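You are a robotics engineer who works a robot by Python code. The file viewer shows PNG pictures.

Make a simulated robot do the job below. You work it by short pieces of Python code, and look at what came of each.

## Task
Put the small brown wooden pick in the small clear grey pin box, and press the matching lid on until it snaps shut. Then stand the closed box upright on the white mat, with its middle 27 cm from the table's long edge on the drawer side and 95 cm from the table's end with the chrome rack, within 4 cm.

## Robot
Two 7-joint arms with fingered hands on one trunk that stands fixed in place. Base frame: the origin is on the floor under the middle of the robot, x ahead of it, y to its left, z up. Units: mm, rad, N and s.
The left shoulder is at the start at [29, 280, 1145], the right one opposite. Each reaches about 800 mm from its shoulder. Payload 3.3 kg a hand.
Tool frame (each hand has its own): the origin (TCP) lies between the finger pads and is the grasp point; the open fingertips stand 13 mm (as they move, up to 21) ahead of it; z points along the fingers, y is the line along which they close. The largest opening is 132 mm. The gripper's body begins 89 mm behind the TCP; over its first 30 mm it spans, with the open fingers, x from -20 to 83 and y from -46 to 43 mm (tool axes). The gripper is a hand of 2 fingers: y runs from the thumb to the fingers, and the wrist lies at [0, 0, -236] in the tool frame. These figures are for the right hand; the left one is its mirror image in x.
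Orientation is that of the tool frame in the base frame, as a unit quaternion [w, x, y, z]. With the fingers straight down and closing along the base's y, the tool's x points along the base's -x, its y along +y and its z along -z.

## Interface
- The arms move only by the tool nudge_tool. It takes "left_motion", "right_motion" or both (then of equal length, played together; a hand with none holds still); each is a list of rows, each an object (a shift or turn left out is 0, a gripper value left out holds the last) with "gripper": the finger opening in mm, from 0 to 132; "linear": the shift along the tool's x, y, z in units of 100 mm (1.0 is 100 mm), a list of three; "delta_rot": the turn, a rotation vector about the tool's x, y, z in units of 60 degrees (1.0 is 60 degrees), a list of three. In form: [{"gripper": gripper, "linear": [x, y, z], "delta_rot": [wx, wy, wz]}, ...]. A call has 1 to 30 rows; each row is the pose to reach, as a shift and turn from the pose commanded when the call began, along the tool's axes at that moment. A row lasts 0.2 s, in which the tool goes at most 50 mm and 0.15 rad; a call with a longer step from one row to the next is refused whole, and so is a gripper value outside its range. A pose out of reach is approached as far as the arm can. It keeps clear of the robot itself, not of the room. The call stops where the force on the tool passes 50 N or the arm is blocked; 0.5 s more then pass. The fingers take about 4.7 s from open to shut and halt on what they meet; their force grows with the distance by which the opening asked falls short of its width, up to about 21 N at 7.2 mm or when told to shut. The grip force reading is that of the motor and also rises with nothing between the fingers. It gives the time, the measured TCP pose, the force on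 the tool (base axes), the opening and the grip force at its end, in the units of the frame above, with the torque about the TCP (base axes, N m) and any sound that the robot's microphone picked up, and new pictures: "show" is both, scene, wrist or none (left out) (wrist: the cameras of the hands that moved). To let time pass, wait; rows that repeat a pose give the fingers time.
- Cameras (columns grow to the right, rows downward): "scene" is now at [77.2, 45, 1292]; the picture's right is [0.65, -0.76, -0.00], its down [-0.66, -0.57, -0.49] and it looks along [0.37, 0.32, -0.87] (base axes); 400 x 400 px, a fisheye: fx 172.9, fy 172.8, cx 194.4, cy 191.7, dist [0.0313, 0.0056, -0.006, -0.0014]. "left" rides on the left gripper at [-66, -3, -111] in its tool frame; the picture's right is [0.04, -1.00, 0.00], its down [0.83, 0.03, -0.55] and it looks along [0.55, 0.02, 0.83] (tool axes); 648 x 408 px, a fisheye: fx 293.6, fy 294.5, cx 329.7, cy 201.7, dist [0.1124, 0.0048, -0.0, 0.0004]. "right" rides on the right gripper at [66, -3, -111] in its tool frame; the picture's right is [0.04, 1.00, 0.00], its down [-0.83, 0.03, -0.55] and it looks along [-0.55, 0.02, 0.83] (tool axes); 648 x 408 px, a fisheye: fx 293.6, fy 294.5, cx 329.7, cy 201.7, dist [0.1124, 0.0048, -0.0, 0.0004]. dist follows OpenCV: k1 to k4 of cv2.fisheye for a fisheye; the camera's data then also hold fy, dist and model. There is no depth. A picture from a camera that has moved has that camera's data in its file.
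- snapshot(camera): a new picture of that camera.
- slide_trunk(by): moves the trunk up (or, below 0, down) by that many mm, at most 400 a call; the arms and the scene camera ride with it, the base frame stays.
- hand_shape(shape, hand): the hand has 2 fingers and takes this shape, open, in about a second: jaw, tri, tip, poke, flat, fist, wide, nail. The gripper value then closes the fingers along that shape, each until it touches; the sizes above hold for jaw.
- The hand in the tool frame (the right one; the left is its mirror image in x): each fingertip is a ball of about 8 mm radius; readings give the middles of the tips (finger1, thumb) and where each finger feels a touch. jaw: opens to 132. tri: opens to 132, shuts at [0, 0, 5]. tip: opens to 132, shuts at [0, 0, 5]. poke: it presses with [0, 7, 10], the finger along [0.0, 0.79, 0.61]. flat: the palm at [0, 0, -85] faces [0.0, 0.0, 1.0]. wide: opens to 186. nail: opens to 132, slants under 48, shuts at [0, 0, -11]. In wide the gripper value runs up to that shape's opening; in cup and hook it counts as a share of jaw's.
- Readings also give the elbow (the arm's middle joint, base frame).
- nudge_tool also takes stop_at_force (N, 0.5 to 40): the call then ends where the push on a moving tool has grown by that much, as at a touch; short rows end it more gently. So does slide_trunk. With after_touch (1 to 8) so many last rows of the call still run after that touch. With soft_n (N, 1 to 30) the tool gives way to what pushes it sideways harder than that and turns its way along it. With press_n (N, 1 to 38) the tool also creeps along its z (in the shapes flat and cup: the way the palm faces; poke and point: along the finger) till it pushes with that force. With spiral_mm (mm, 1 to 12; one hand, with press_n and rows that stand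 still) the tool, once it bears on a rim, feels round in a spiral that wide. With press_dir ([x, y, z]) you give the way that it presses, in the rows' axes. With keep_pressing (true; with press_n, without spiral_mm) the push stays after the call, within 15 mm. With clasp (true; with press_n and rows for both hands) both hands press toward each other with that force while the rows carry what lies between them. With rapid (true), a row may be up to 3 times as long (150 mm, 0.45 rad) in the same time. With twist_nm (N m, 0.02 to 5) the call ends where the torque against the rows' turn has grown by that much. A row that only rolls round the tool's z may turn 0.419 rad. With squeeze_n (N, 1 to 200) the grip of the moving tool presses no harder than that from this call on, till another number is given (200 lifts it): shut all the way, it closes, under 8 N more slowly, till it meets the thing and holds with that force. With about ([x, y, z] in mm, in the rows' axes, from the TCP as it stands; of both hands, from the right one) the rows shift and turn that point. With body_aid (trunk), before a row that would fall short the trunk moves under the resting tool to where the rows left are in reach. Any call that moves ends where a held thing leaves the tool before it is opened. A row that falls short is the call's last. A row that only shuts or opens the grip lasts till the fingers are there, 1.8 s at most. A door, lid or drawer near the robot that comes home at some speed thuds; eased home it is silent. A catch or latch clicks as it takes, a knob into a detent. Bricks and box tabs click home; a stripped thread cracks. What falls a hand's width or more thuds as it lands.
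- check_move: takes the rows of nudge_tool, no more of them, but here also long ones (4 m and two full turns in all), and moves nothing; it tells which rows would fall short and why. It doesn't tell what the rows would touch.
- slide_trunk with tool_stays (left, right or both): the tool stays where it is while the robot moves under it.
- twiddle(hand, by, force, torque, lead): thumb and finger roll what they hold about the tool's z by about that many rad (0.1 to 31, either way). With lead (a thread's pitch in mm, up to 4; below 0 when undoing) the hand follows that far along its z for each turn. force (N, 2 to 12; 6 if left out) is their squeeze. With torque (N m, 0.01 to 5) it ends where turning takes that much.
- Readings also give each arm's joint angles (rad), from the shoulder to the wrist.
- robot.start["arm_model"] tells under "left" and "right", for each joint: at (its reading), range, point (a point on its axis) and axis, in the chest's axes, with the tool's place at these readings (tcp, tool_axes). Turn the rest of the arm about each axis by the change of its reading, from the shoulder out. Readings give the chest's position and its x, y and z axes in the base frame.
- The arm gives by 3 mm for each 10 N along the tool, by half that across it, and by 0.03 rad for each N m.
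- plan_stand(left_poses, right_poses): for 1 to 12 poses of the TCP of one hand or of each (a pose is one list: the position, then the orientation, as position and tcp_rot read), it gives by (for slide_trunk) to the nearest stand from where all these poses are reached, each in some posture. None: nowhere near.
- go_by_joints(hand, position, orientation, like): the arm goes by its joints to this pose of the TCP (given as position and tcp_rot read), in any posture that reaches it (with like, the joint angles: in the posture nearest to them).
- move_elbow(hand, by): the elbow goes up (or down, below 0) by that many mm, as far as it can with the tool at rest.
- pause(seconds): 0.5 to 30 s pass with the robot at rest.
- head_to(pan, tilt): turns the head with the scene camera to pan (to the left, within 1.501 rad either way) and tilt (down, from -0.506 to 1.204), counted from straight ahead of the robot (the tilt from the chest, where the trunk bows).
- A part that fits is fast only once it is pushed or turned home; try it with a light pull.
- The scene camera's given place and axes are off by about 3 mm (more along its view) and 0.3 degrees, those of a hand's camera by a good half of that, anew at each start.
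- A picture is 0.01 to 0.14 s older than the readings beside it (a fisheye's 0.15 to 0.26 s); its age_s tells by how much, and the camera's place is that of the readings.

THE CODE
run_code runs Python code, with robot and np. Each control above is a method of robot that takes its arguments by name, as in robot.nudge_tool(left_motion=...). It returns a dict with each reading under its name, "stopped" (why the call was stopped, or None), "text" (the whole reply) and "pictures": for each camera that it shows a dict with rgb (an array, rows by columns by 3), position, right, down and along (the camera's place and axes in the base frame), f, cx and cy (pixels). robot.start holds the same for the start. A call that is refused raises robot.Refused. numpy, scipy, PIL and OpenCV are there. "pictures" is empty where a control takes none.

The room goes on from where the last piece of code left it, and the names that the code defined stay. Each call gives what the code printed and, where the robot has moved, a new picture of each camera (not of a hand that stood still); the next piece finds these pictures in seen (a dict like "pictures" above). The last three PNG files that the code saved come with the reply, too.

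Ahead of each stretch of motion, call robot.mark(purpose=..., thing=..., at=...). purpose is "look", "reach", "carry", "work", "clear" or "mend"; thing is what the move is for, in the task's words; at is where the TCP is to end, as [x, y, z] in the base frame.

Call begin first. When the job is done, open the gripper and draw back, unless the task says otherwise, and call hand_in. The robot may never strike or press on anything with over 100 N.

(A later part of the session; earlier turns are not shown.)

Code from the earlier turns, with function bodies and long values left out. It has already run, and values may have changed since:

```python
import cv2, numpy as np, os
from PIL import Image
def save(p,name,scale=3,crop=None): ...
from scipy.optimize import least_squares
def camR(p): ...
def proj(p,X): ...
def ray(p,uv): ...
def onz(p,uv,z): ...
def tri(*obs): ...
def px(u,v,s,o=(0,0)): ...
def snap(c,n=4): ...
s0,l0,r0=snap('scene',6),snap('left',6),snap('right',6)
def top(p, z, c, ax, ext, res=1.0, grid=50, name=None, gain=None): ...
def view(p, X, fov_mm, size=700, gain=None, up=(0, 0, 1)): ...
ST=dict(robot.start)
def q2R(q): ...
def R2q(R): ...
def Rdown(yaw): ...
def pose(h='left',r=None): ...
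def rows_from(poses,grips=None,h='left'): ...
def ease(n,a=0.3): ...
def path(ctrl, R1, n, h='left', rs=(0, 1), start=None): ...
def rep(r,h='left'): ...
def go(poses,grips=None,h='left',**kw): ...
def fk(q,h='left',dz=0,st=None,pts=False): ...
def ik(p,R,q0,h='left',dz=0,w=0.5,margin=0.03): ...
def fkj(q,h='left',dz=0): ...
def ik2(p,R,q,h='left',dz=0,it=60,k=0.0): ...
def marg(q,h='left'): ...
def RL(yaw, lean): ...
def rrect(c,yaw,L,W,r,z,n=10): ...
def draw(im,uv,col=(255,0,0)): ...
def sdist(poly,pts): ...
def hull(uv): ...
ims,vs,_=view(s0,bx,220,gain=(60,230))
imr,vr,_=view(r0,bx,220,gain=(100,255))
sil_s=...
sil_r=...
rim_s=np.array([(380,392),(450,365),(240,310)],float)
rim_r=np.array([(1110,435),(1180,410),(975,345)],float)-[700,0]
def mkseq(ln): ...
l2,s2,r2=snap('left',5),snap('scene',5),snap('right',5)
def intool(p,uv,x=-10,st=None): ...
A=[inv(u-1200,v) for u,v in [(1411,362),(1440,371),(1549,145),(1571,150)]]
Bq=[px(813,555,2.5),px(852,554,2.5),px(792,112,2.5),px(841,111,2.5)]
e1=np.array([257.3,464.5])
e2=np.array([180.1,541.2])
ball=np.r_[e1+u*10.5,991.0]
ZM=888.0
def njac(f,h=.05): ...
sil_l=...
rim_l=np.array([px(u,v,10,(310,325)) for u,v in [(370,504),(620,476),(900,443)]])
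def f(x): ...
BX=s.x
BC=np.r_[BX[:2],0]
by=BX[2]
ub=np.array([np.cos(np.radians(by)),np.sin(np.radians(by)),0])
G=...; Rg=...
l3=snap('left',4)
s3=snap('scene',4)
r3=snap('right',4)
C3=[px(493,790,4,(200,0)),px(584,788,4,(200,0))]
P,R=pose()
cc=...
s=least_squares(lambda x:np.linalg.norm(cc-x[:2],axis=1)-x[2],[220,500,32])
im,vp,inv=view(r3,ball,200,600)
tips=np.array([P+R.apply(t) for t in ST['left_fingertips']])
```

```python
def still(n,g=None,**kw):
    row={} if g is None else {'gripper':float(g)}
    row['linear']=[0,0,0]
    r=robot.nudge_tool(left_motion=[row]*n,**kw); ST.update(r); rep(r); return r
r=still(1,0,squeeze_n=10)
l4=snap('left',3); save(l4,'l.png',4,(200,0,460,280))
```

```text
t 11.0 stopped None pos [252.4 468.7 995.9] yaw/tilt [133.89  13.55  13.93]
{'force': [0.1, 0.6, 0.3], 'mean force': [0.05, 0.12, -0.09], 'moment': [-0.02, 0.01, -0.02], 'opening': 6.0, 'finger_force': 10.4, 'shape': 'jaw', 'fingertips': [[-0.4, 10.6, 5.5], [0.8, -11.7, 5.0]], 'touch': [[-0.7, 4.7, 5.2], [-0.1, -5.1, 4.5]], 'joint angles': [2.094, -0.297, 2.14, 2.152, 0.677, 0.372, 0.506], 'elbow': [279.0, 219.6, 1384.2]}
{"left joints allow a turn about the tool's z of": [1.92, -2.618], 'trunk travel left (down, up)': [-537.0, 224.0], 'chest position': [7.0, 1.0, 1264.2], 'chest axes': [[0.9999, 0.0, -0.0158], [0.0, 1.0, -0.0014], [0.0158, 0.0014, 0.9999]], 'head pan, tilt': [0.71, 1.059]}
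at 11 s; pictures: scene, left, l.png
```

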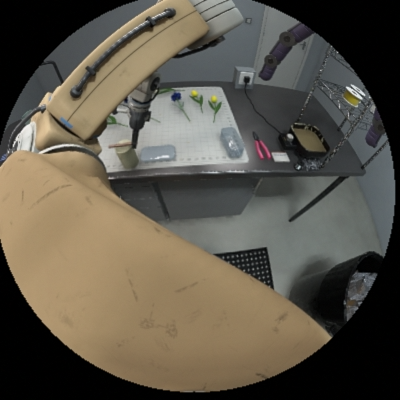

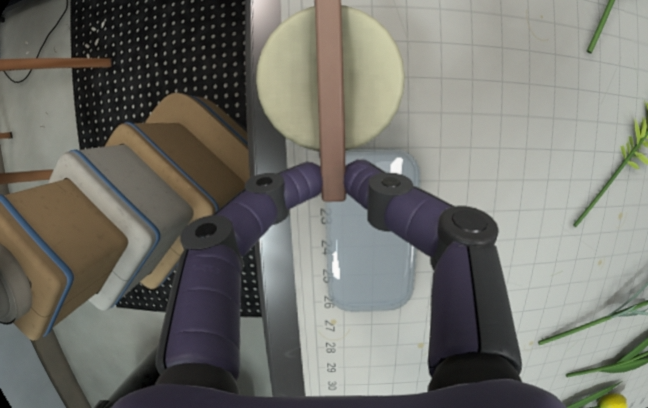

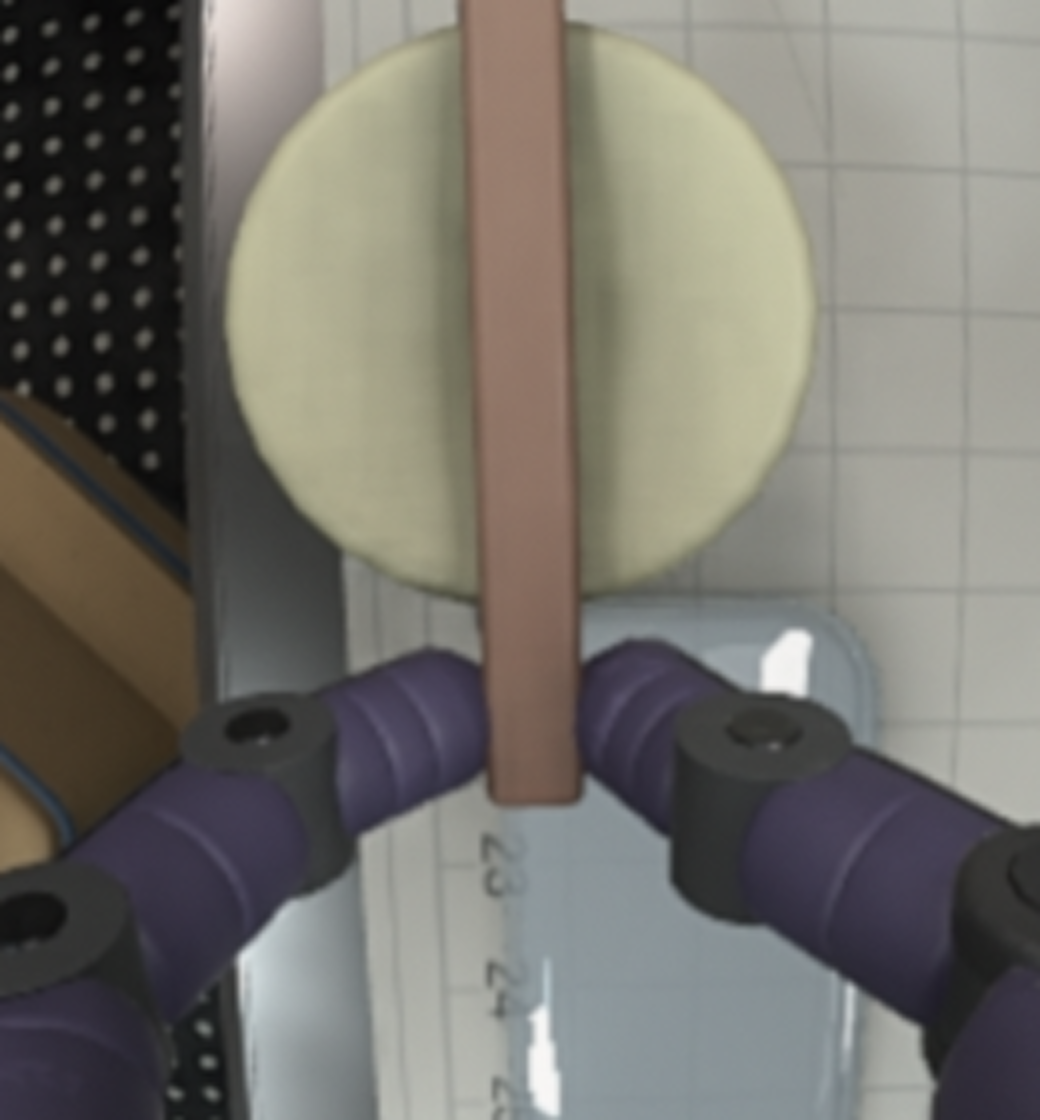

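```python
Pg,Rg_=pose(); 
robot.mark(purpose='carry',thing='small brown wooden pick',at=(BC-36*ub+[0,0,935]).tolist())
r=go(path([Pg+[0,0,20],Pg+[10,-6,32]],Rg_,6))
l5=snap('left',4); r5=snap('right',4); s5=snap('scene',3)
Image.fromarray(np.hstack([view(s5,ball+[0,0,10],240,600)[0],view(r5,ball+[0,0,10],240,600)[0]])).save('s.png')
```

```text
t 12.6 stopped None pos [ 261.7  463.7 1028.4] yaw/tilt [133.89  13.55  13.93]
{'force': [0.5, -0.2, -0.2], 'moment': [-0.02, 0.0, -0.04], 'opening': 6.1, 'finger_force': 10.2, 'shape': 'jaw', 'fingertips': [[0.9, 11.3, 4.1], [0.0, -12.0, 4.2]], 'touch': [[0.4, 4.9, 5.0], [0.4, -6.2, 4.1]], 'joint angles': [2.224, -0.305, 2.182, 2.138, 0.614, 0.492, 0.496], 'elbow': [262.4, 214.6, 1411.8]}
{"left joints allow a turn about the tool's z of": [0.175, -2.618], 'trunk travel left (down, up)': [-537.0, 224.0], 'chest position': [6.9, 0.9, 1264.2], 'chest axes': [[0.9999, 0.0, -0.0158], [0.0, 1.0, -0.0014], [0.0158, 0.0014, 0.9999]], 'head pan, tilt': [0.71, 1.059]}
at 13 s; pictures: scene, left, s.png
```

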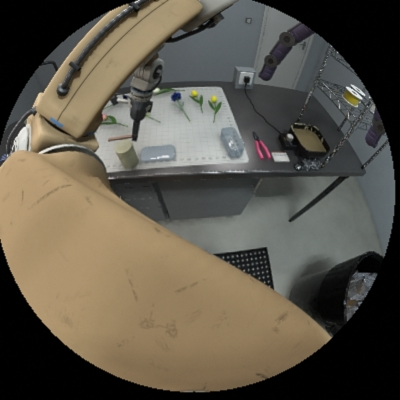

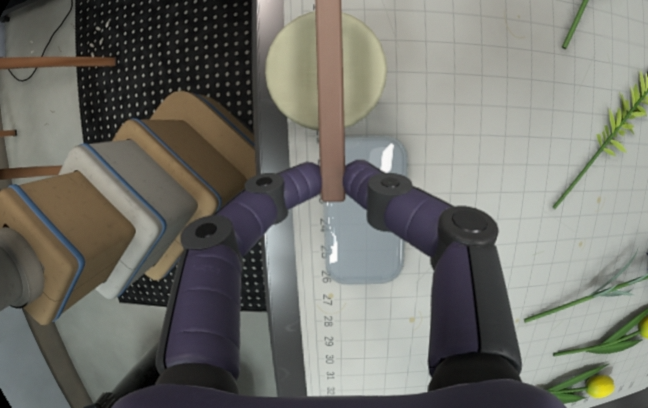

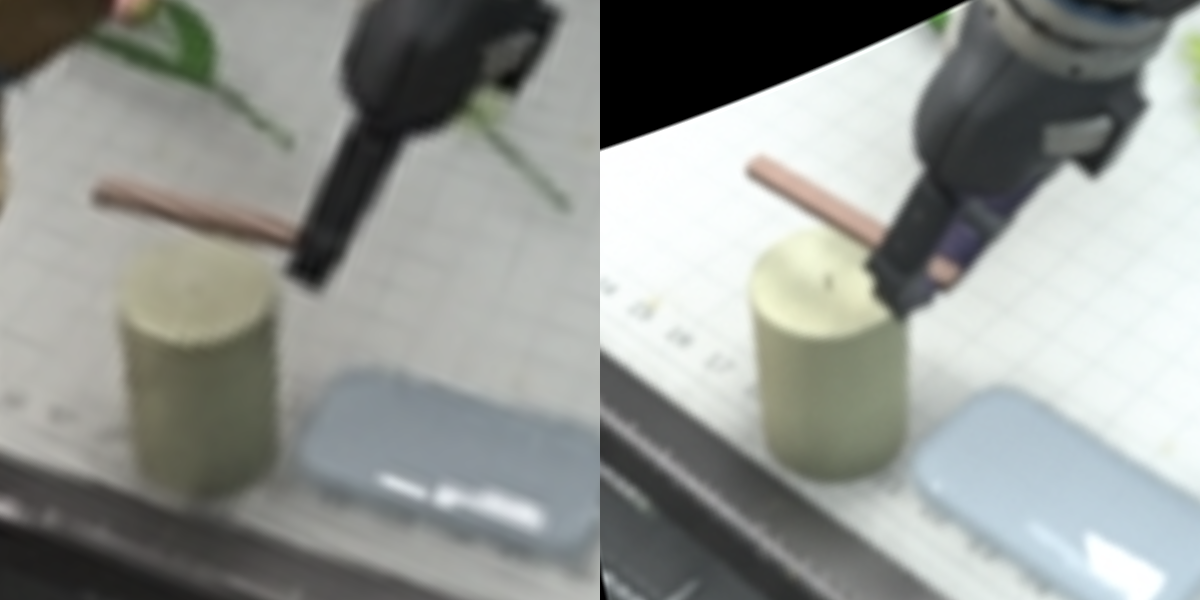

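```python
PICK_T=[Rg_.inv().apply(np.r_[e,990.5]-Pg) for e in (e1,e2)]; print(PICK_T)
tgt=BC-35*ub+[0,0,1000]
ps=path([[400,430,1045],tgt+[-15,40,25],tgt],RL(by,-3),17,rs=(0,.95))
c=robot.check_move(left_motion=rows_from(ps+[(tgt-[0,0,68],RL(by,-3))]))['text']; print(c)
if c.startswith('every'):
    r=go(ps)
    l6=snap('left',6); r6=snap('right',4); s6=snap('scene',3)
    save(l6,'l.png',4,(180,0,480,300))
    Image.fromarray(np.hstack([view(s6,BC+[0,0,950],240,600)[0],view(r6,BC+[0,0,950],240,600)[0]])).save('s.png')
```

```text
[array([ 7.86, -0.42,  2.96]), array([-94.82,  -1.06,  39.01])]
every row is in reach
left fingertips at the last pose, as now bent (base frame): [[513.0, 225.0, 927.0], [531.0, 211.0, 928.0]]
t 15.6 stopped stopped in row 13 (left hand): the held thing left the tool; the commanded pose is now the measured one pos [ 479.4  290.5 1023.8] yaw/tilt [69.77  1.94  1.58]
{'force': [-0.8, -0.2, -0.3], 'moment': [-0.01, -0.03, 0.0], 'opening': 0.1, 'finger_force': 3.4, 'shape': 'jaw', 'fingertips': [[0.0, 5.4, 5.2], [0.1, -7.5, 3.5]], 'joint angles': [2.068, -0.3, 2.372, 1.269, 1.072, 0.665, 0.278], 'elbow': [282.1, 210.7, 1369.7]}
{"left joints allow a turn about the tool's z of": [0.873, -2.793], 'trunk travel left (down, up)': [-537.0, 224.0], 'chest position': [7.4, 0.6, 1264.4], 'chest axes': [[0.9999, 0.0, -0.0162], [0.0, 1.0, -0.0011], [0.0162, 0.0011, 0.9999]], 'head pan, tilt': [0.71, 1.059], 'heard': 'thud', 'stopped in row 13 (left hand)': 'the held thing left the tool; the commanded pose is now the measured one'}
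at 16 s; pictures: scene, left, l.png, s.png
```

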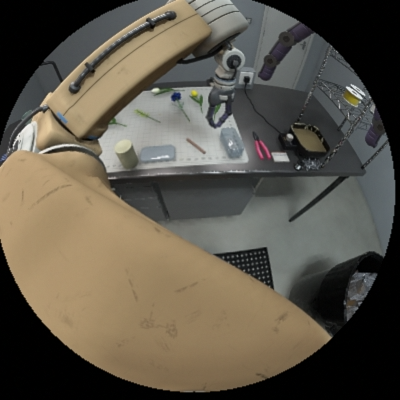

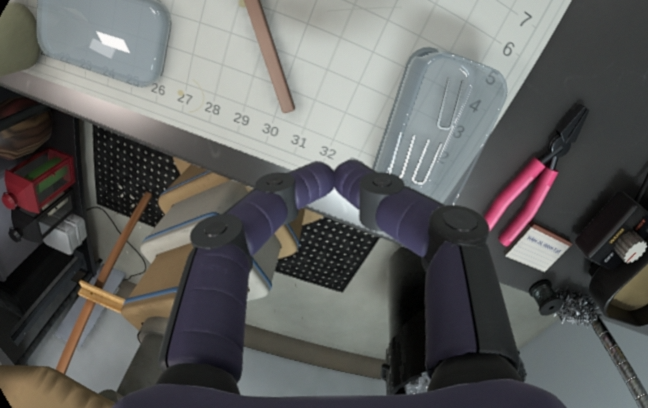

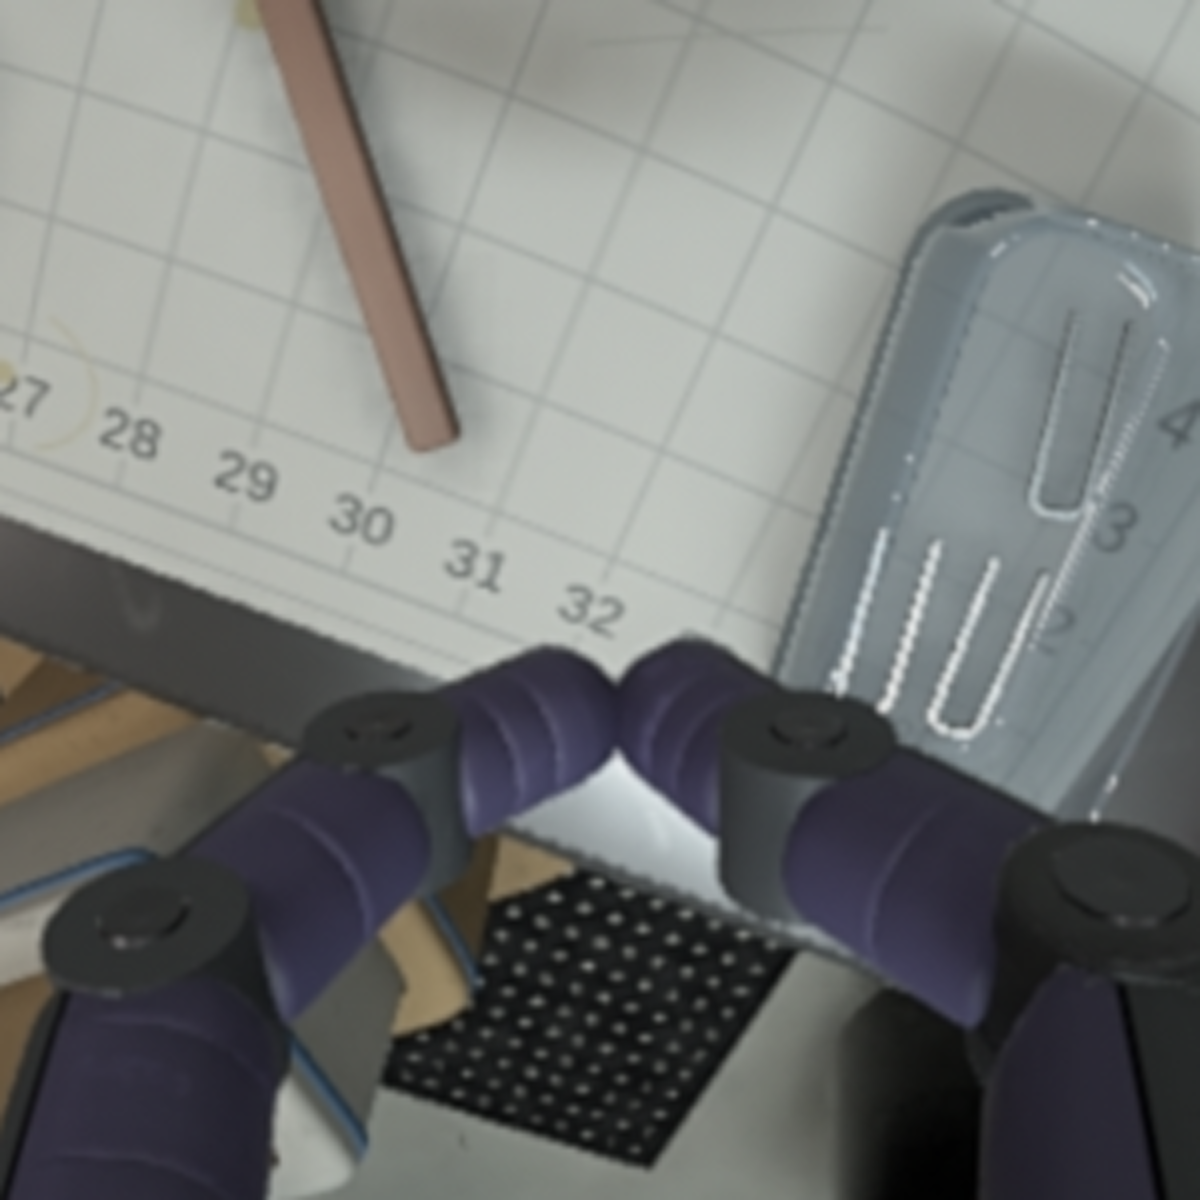

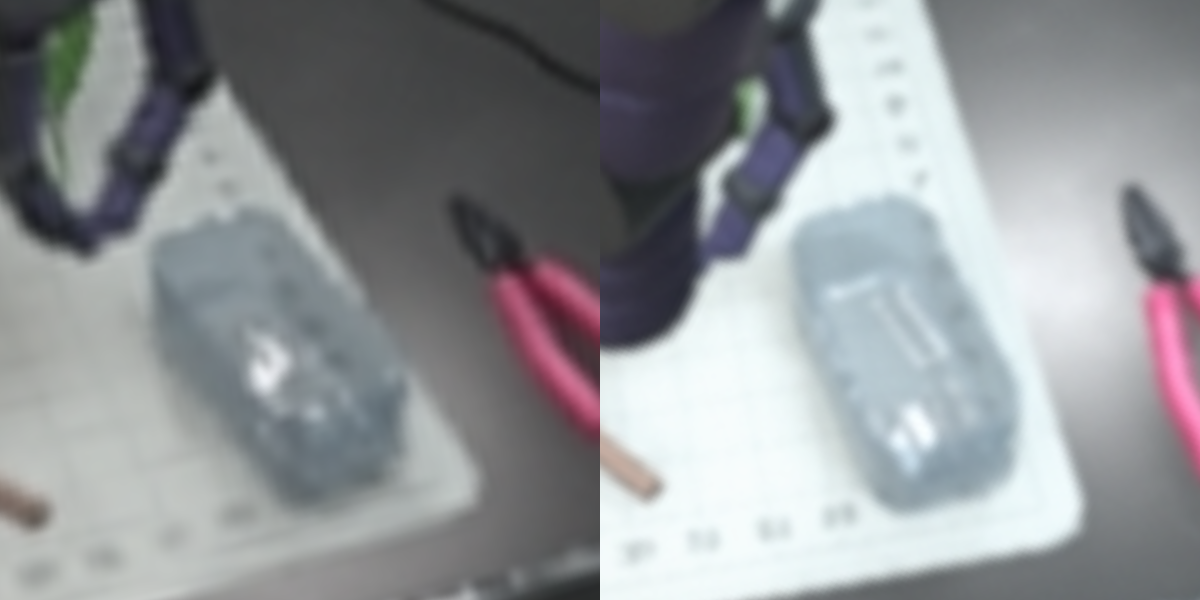

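```python
a=top(l6,ZM+5,(0,0),(1,0),(240,620,160,540),.5,20)
b=top(r6,ZM+5,(0,0),(1,0),(240,620,160,540),.5,20)
Image.fromarray(np.hstack([a,b])).save('l.png')
print(onz(l6,np.array([px(u_,v,4,(180,0)) for u_,v in [(410,454),(458,440),(257,2),(314,2)]]),ZM+5))
save(l6,'r.png',7,(0,0,200,110))
save(l6,'s.png',7,(360,30,520,220))
```

```text
[[434.81 304.87 893.  ]
 [445.67 303.6  893.  ]
 [447.06 398.64 893.  ]
 [457.05 393.59 893.  ]]
at 16 s; pictures: l.png, r.png, s.png
```

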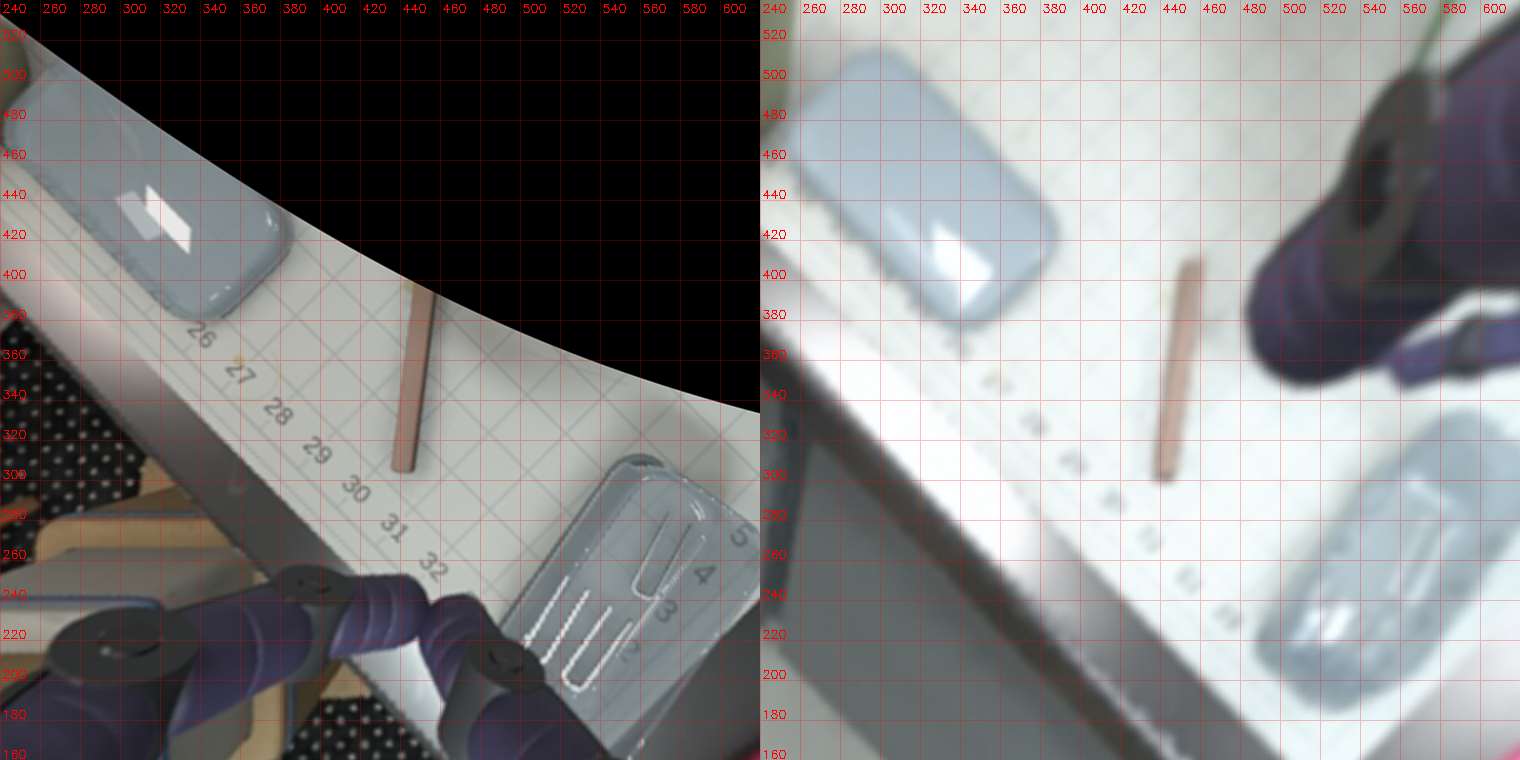

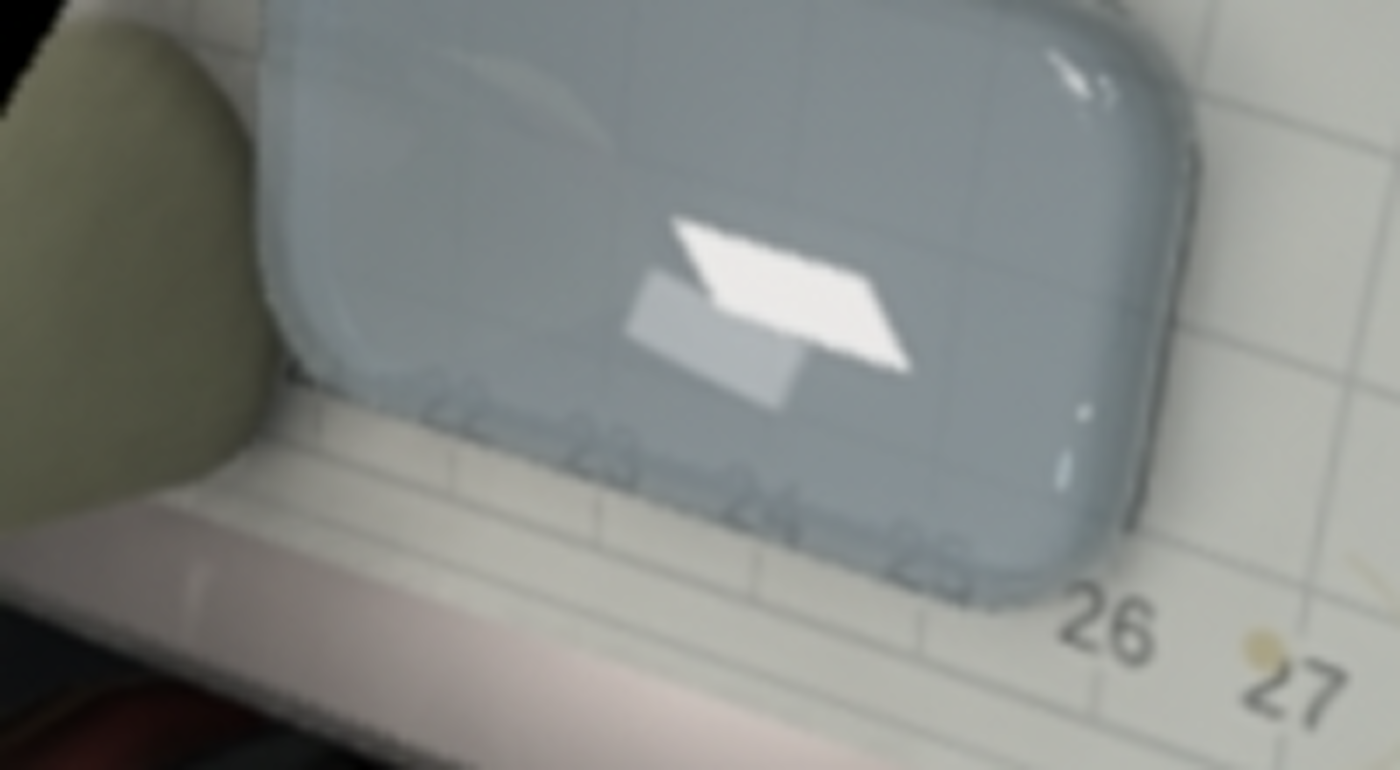

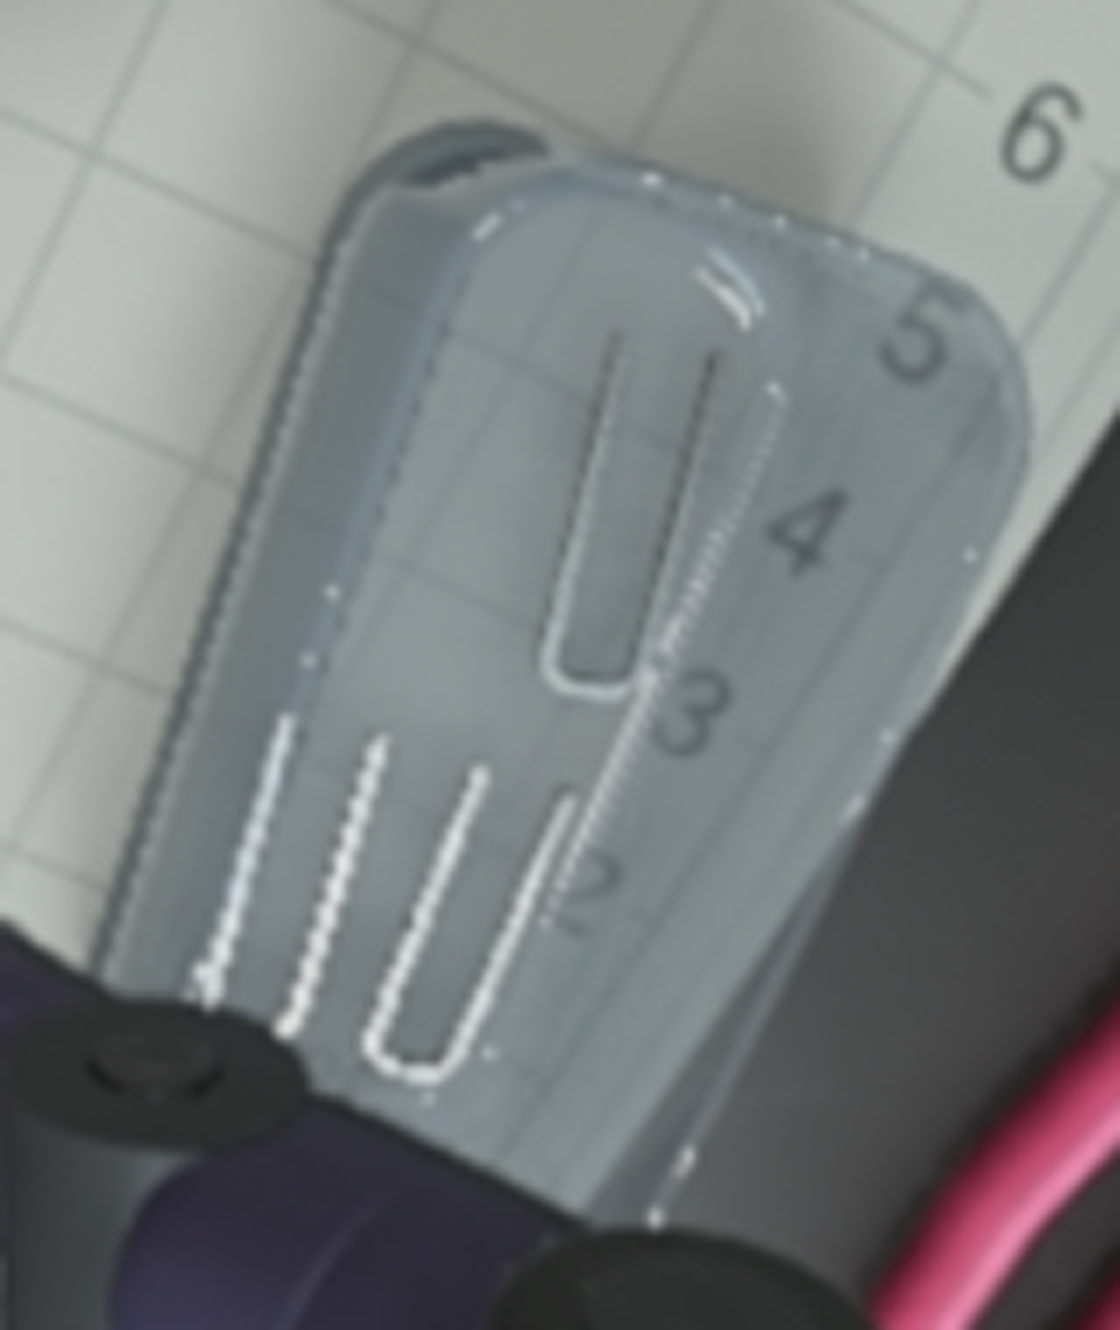

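```python
PM=np.array([447.1,358.2,ZM]); py=82.7
robot.mark(purpose='mend',thing='small brown wooden pick',at=(PM+[0,0,4]).tolist())
r=robot.hand_shape(shape='nail',hand='left'); ST.update(r); rep(r)
ps=path([PM+[0,0,110],PM+[0,0,32]],RL(py,0),19)
c=robot.check_move(left_motion=rows_from(ps+[(PM+[0,0,-3],RL(py,0))]))['text']; print(c)
if c.startswith('every'):
    r=go(ps,20,squeeze_n=200)
    l7=snap('left',5); r7=snap('right',4); s7=snap('scene',3)
    save(l7,'l.png',4,(180,0,480,300))
    Image.fromarray(np.hstack([view(s7,PM+[0,0,40],240,600)[0],view(r7,PM+[0,0,40],240,600)[0]])).save('s.png')
```

```text
t 16.5 stopped None pos [ 479.7  290.6 1023.7] yaw/tilt [69.93  1.81  1.39]
{'force': [0.0, 0.2, 0.0], 'moment': [-0.03, 0.01, 0.0], 'opening': 122.2, 'finger_force': 0.1, 'shape': 'nail', 'fingertips': [[0.2, 69.7, 7.3], [-0.4, -71.6, 6.4]], 'joint angles': [2.068, -0.3, 2.374, 1.271, 1.07, 0.665, 0.278], 'elbow': [282.1, 210.7, 1369.7]}
{'trunk travel left (down, up)': [-537.0, 224.0], 'chest position': [7.5, 1.8, 1265.0], 'chest axes': [[0.9999, 0.0, -0.0163], [0.0, 1.0, -0.001], [0.0163, 0.001, 0.9999]], 'head pan, tilt': [0.71, 1.059]}
every row is in reach
left fingertips at the last pose, as now bent (base frame): [[374.0, 369.0, 880.0], [519.0, 350.0, 880.0]]
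t 21.0 stopped None pos [447.1 359.  921. ] yaw/tilt [82.3   0.08  0.09]
{'force': [0.4, 0.5, 0.5], 'moment': [-0.01, -0.01, 0.05], 'opening': 20.1, 'finger_force': 0.1, 'shape': 'nail', 'fingertips': [[0.1, 18.6, -10.7], [-0.2, -19.5, -11.8]], 'joint angles': [1.862, -0.229, 2.295, 1.45, 0.935, 0.342, 0.206], 'elbow': [306.5, 234.8, 1315.4]}
{"left joints allow a turn about the tool's z of": [3.491, -2.967], 'trunk travel left (down, up)': [-537.0, 224.0], 'chest position': [7.4, 2.0, 1265.0], 'chest axes': [[0.9999, 0.0, -0.0163], [0.0, 1.0, -0.0012], [0.0163, 0.0012, 0.9999]], 'head pan, tilt': [0.71, 1.059]}
at 21 s; pictures: scene, left, l.png, s.png
```

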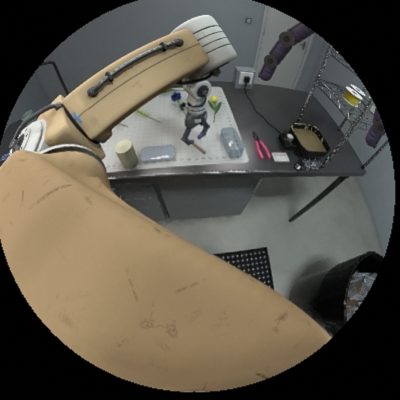

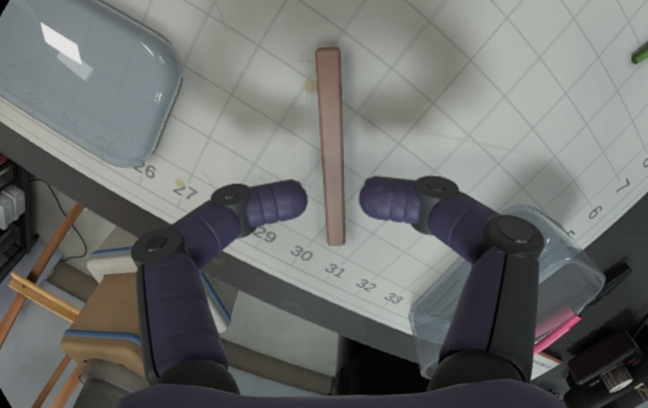

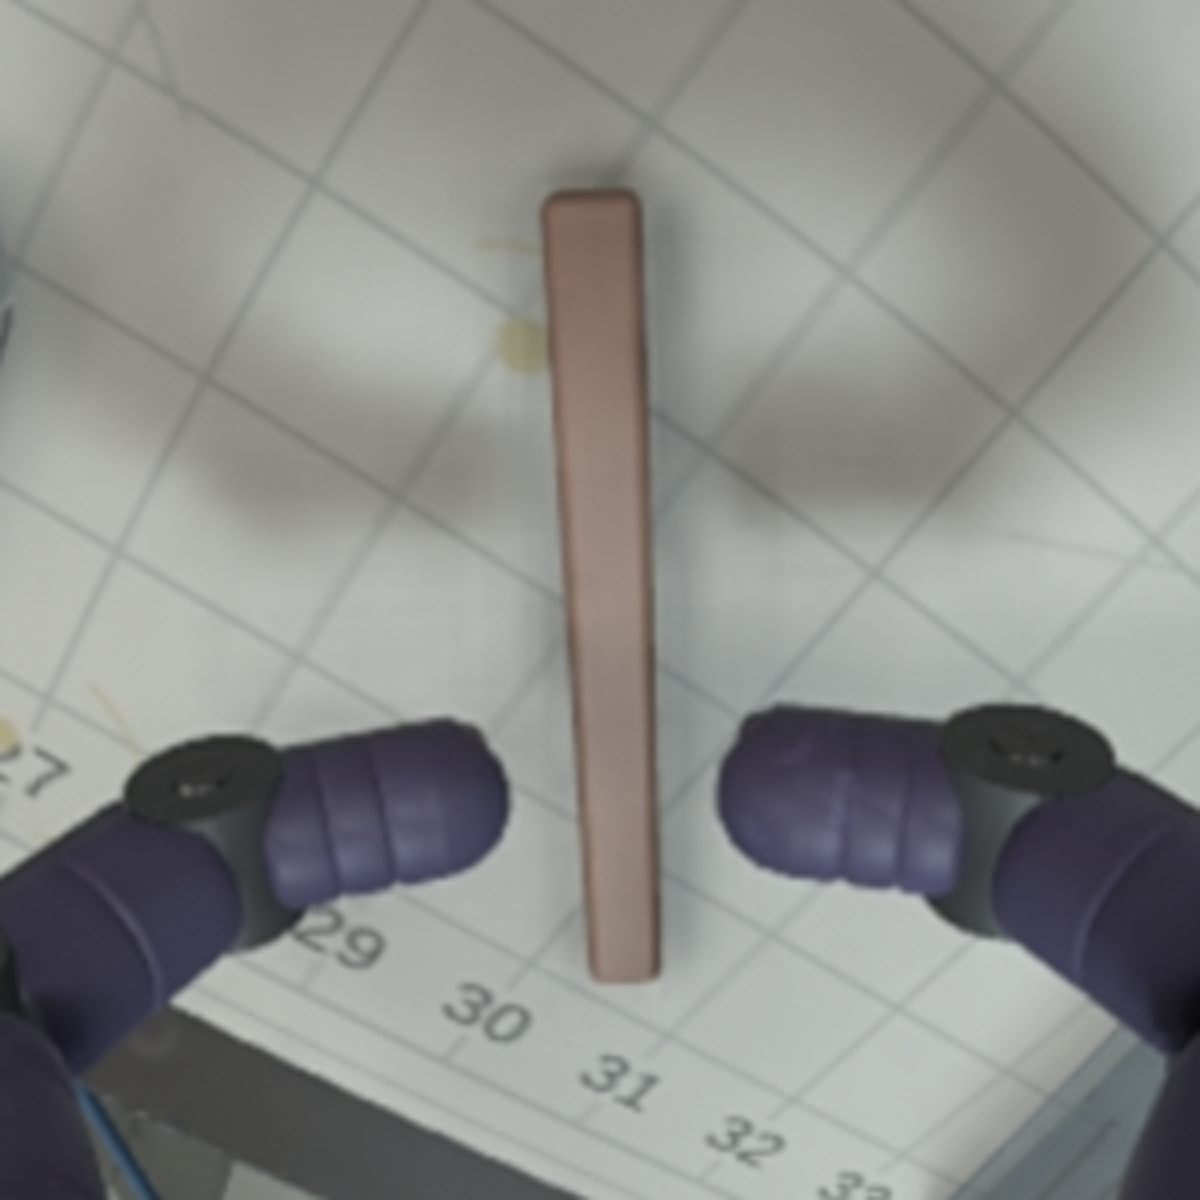

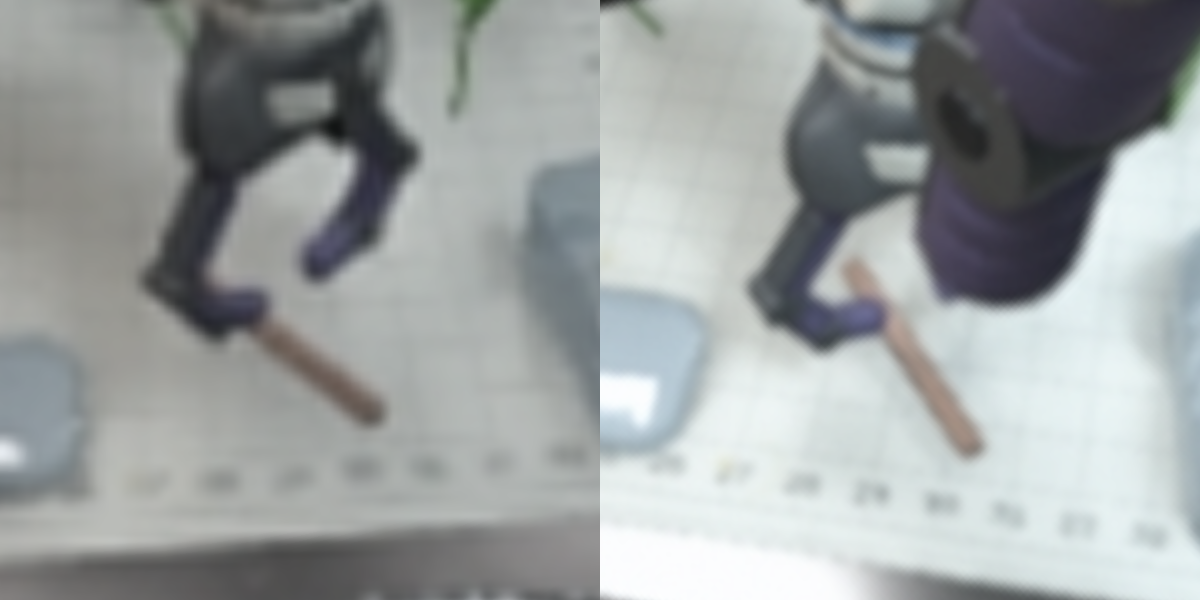

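```python
c4=onz(l7,np.array([px(u_,v,4,(180,0)) for u_,v in [(543,200),(641,198),(590,982),(661,980)]]),ZM+5); print(c4,c4.mean(0))
d=c4[:2].mean(0)-c4[2:].mean(0); print(np.degrees(np.arctan2(d[1],d[0])),np.linalg.norm(d))
P,R=pose()
T=np.r_[c4.mean(0)[:2],ZM+3]-R.apply([0,-1.0,0]); print(T)
if np.linalg.norm(T[:2]-P[:2])<5:
    r=go(path([T],R,6))
    r=still(5,press_n=3)
    print(r['text'])
    l8=snap('left',4); save(l8,'l.png',4,(180,30,480,330))
```

```text
[[450.48 412.58 893.  ]
 [461.15 410.93 893.  ]
 [435.8  300.82 893.  ]
 [446.86 299.32 893.  ]] [448.57 355.91 893.  ]
82.60901203356892 112.61818708335034
[447.58 356.05 891.  ]
t 22.4 stopped None pos [447.8 356.7 890.7] yaw/tilt [82.3   0.09 -0.08]
{'force': [0.3, -0.6, 1.2], 'moment': [0.01, 0.0, 0.01], 'opening': 20.1, 'finger_force': 0.0, 'shape': 'nail', 'fingertips': [[0.1, 18.6, -10.7], [-0.2, -19.5, -11.8]], 'joint angles': [1.787, -0.218, 2.314, 1.403, 0.901, 0.305, 0.223], 'elbow': [305.5, 238.0, 1295.8]}
{"left joints allow a turn about the tool's z of": [3.491, -2.793], 'trunk travel left (down, up)': [-537.0, 224.0], 'chest position': [7.5, 2.1, 1265.0], 'chest axes': [[0.9999, 0.0, -0.0164], [0.0, 1.0, -0.0013], [0.0164, 0.0013, 0.9999]], 'head pan, tilt': [0.71, 1.059]}
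t 23.6 stopped None pos [447.2 356.3 887. ] yaw/tilt [82.3   0.08  0.09]
{'force': [-1.0, -0.8, 3.6], 'mean force': [-0.18, -0.47, 0.71], 'moment': [0.05, 0.02, 0.04], 'opening': 20.5, 'finger_force': 0.1, 'shape': 'nail', 'fingertips': [[0.1, 18.6, -10.7], [-0.2, -19.5, -11.8]], 'touch': [[1.0, 15.8, -2.7], [0.5, -18.9, -3.6]], 'joint angles': [1.778, -0.215, 2.316, 1.393, 0.897, 0.304, 0.227], 'elbow': [312.2, 239.4, 1295.9]}
{"left joints allow a turn about the tool's z of": [3.491, -2.793], 'trunk travel left (down, up)': [-537.0, 224.0], 'chest position': [6.8, 2.1, 1263.5], 'chest axes': [[0.9999, 0.0, -0.0159], [0.0, 1.0, -0.001], [0.0159, 0.001, 0.9999]], 'head pan, tilt': [0.71, 1.059]}
t: 23.6
left_position: [447.2, 356.3, 887.0]
left_tcp_rot: [0.0, -0.658, 0.753, 0.001]
left_force: [-1.0, -0.8, 3.6]
left_mean force: [-0.18, -0.47, 0.71]
left_moment: [0.05, 0.02, 0.04]
left_opening: 20.5
left_finger_force: 0.1
left_shape: nail
left_fingertips: [[0.1, 18.6, -10.7], [-0.2, -19.5, -11.8]]
left_touch: [[1.0, 15.8, -2.7], [0.5, -18.9, -3.6]]
left_joint angles: [1.778, -0.215, 2.316, 1.393, 0.897, 0.304, 0.227]
left_elbow: [312.2, 239.4, 1295.9]
right_position: [281.0, 37.4, 1330.2]
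right_tcp_rot: [-0.004, -0.001, 1.0, 0.0]
right_force: [0.7, 1.2, -0.1]
right_mean force: [-0.25, 0.03, -0.09]
right_moment: [-0.02, -0.01, -0.04]
right_opening: 132.1
right_finger_force: 0.0
right_shape: jaw
right_fingertips: [[-0.2, 73.2, 5.1], [0.1, -74.7, 5.1]]
right_joint angles: [2.611, -0.304, -2.208, 0.848, 1.023, 1.881, -2.768]
right_elbow: [177.2, -170.5, 1481.9]
left joints allow a turn about the tool's z of: [3.491, -2.793]
trunk travel left (down, up): [-537.0, 224.0]
chest position: [6.8, 2.1, 1263.5]
chest axes: [[0.9999, 0.0, -0.0159], [0.0, 1.0, -0.001], [0.0159, 0.001, 0.9999]]
head pan, tilt: [0.71, 1.059]
at 24 s; pictures: scene, left, l.png
```

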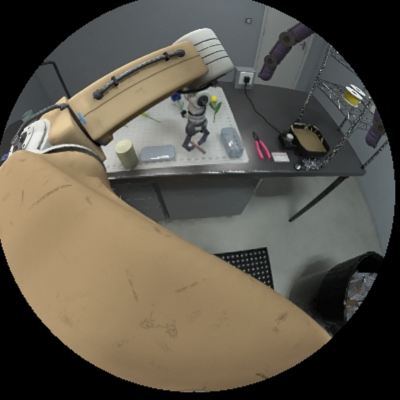

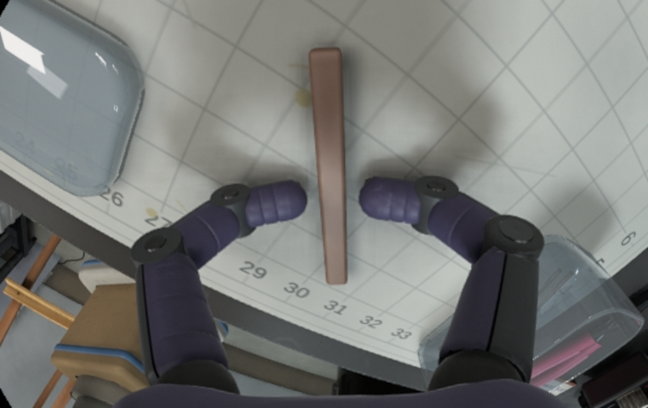

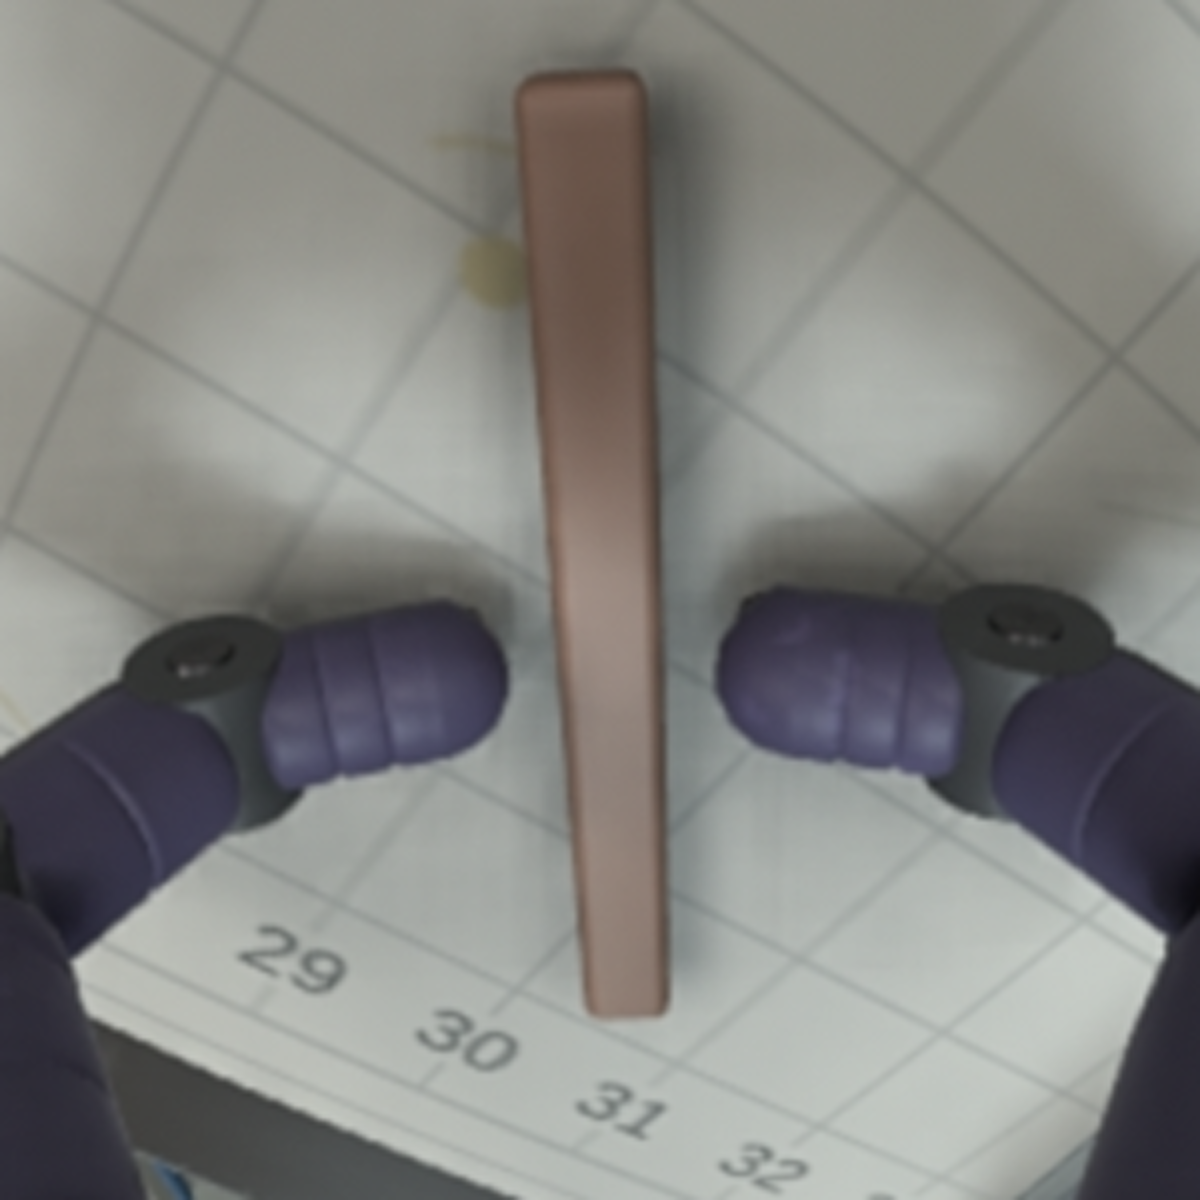

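```python
ZM=890.0
r=still(2,0,squeeze_n=5,press_n=3)
l9=snap('left',4); save(l9,'l.png',4,(180,30,480,330))
if r['left_finger_force']>3.5 and 3<r['left_opening']<12:
    P,R=pose()
    r=go([(P+[0,0,z],R) for z in (5,13,21,29,36)])
    l10=snap('left',4); save(l10,'r.png',4,(180,30,480,330))
```

```text
t 25.6 stopped None pos [447.8 356.8 885.5] yaw/tilt [82.3   0.08  0.09]
{'force': [-0.6, 0.3, 3.5], 'mean force': [-0.03, 0.54, 2.91], 'moment': [-0.01, 0.0, -0.02], 'opening': 9.5, 'finger_force': 5.1, 'shape': 'nail', 'fingertips': [[0.0, 10.8, -11.8], [0.0, -12.7, -13.7]], 'touch': [[-0.3, 7.0, -8.8], [-0.6, -7.9, -10.4]], 'joint angles': [1.775, -0.213, 2.316, 1.391, 0.895, 0.302, 0.227], 'elbow': [310.4, 240.8, 1291.8]}
{"left joints allow a turn about the tool's z of": [3.491, -2.793], 'trunk travel left (down, up)': [-537.0, 224.0], 'chest position': [6.8, 2.2, 1263.5], 'chest axes': [[0.9999, 0.0, -0.0159], [0.0, 1.0, -0.0011], [0.0159, 0.0011, 0.9999]], 'head pan, tilt': [0.71, 1.059]}
t 27.0 stopped None pos [447.2 356.3 921.2] yaw/tilt [82.3  -0.09  0.08]
{'force': [0.5, -0.6, -0.5], 'moment': [0.01, 0.02, -0.01], 'opening': 9.1, 'finger_force': 5.2, 'shape': 'nail', 'fingertips': [[0.0, 10.8, -11.8], [-0.5, -13.1, -12.1]], 'touch': [[0.5, 4.3, -11.7], [0.4, -5.1, -11.9]], 'joint angles': [1.861, -0.237, 2.285, 1.45, 0.948, 0.339, 0.213], 'elbow': [308.5, 231.6, 1316.0]}
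{"left joints allow a turn about the tool's z of": [3.491, -2.967], 'trunk travel left (down, up)': [-537.0, 224.0], 'chest position': [7.3, 2.4, 1263.5], 'chest axes': [[0.9999, 0.0, -0.0162], [0.0, 1.0, -0.0012], [0.0162, 0.0012, 0.9999]], 'head pan, tilt': [0.71, 1.059]}
at 27 s; pictures: scene, left, l.png, r.png
```

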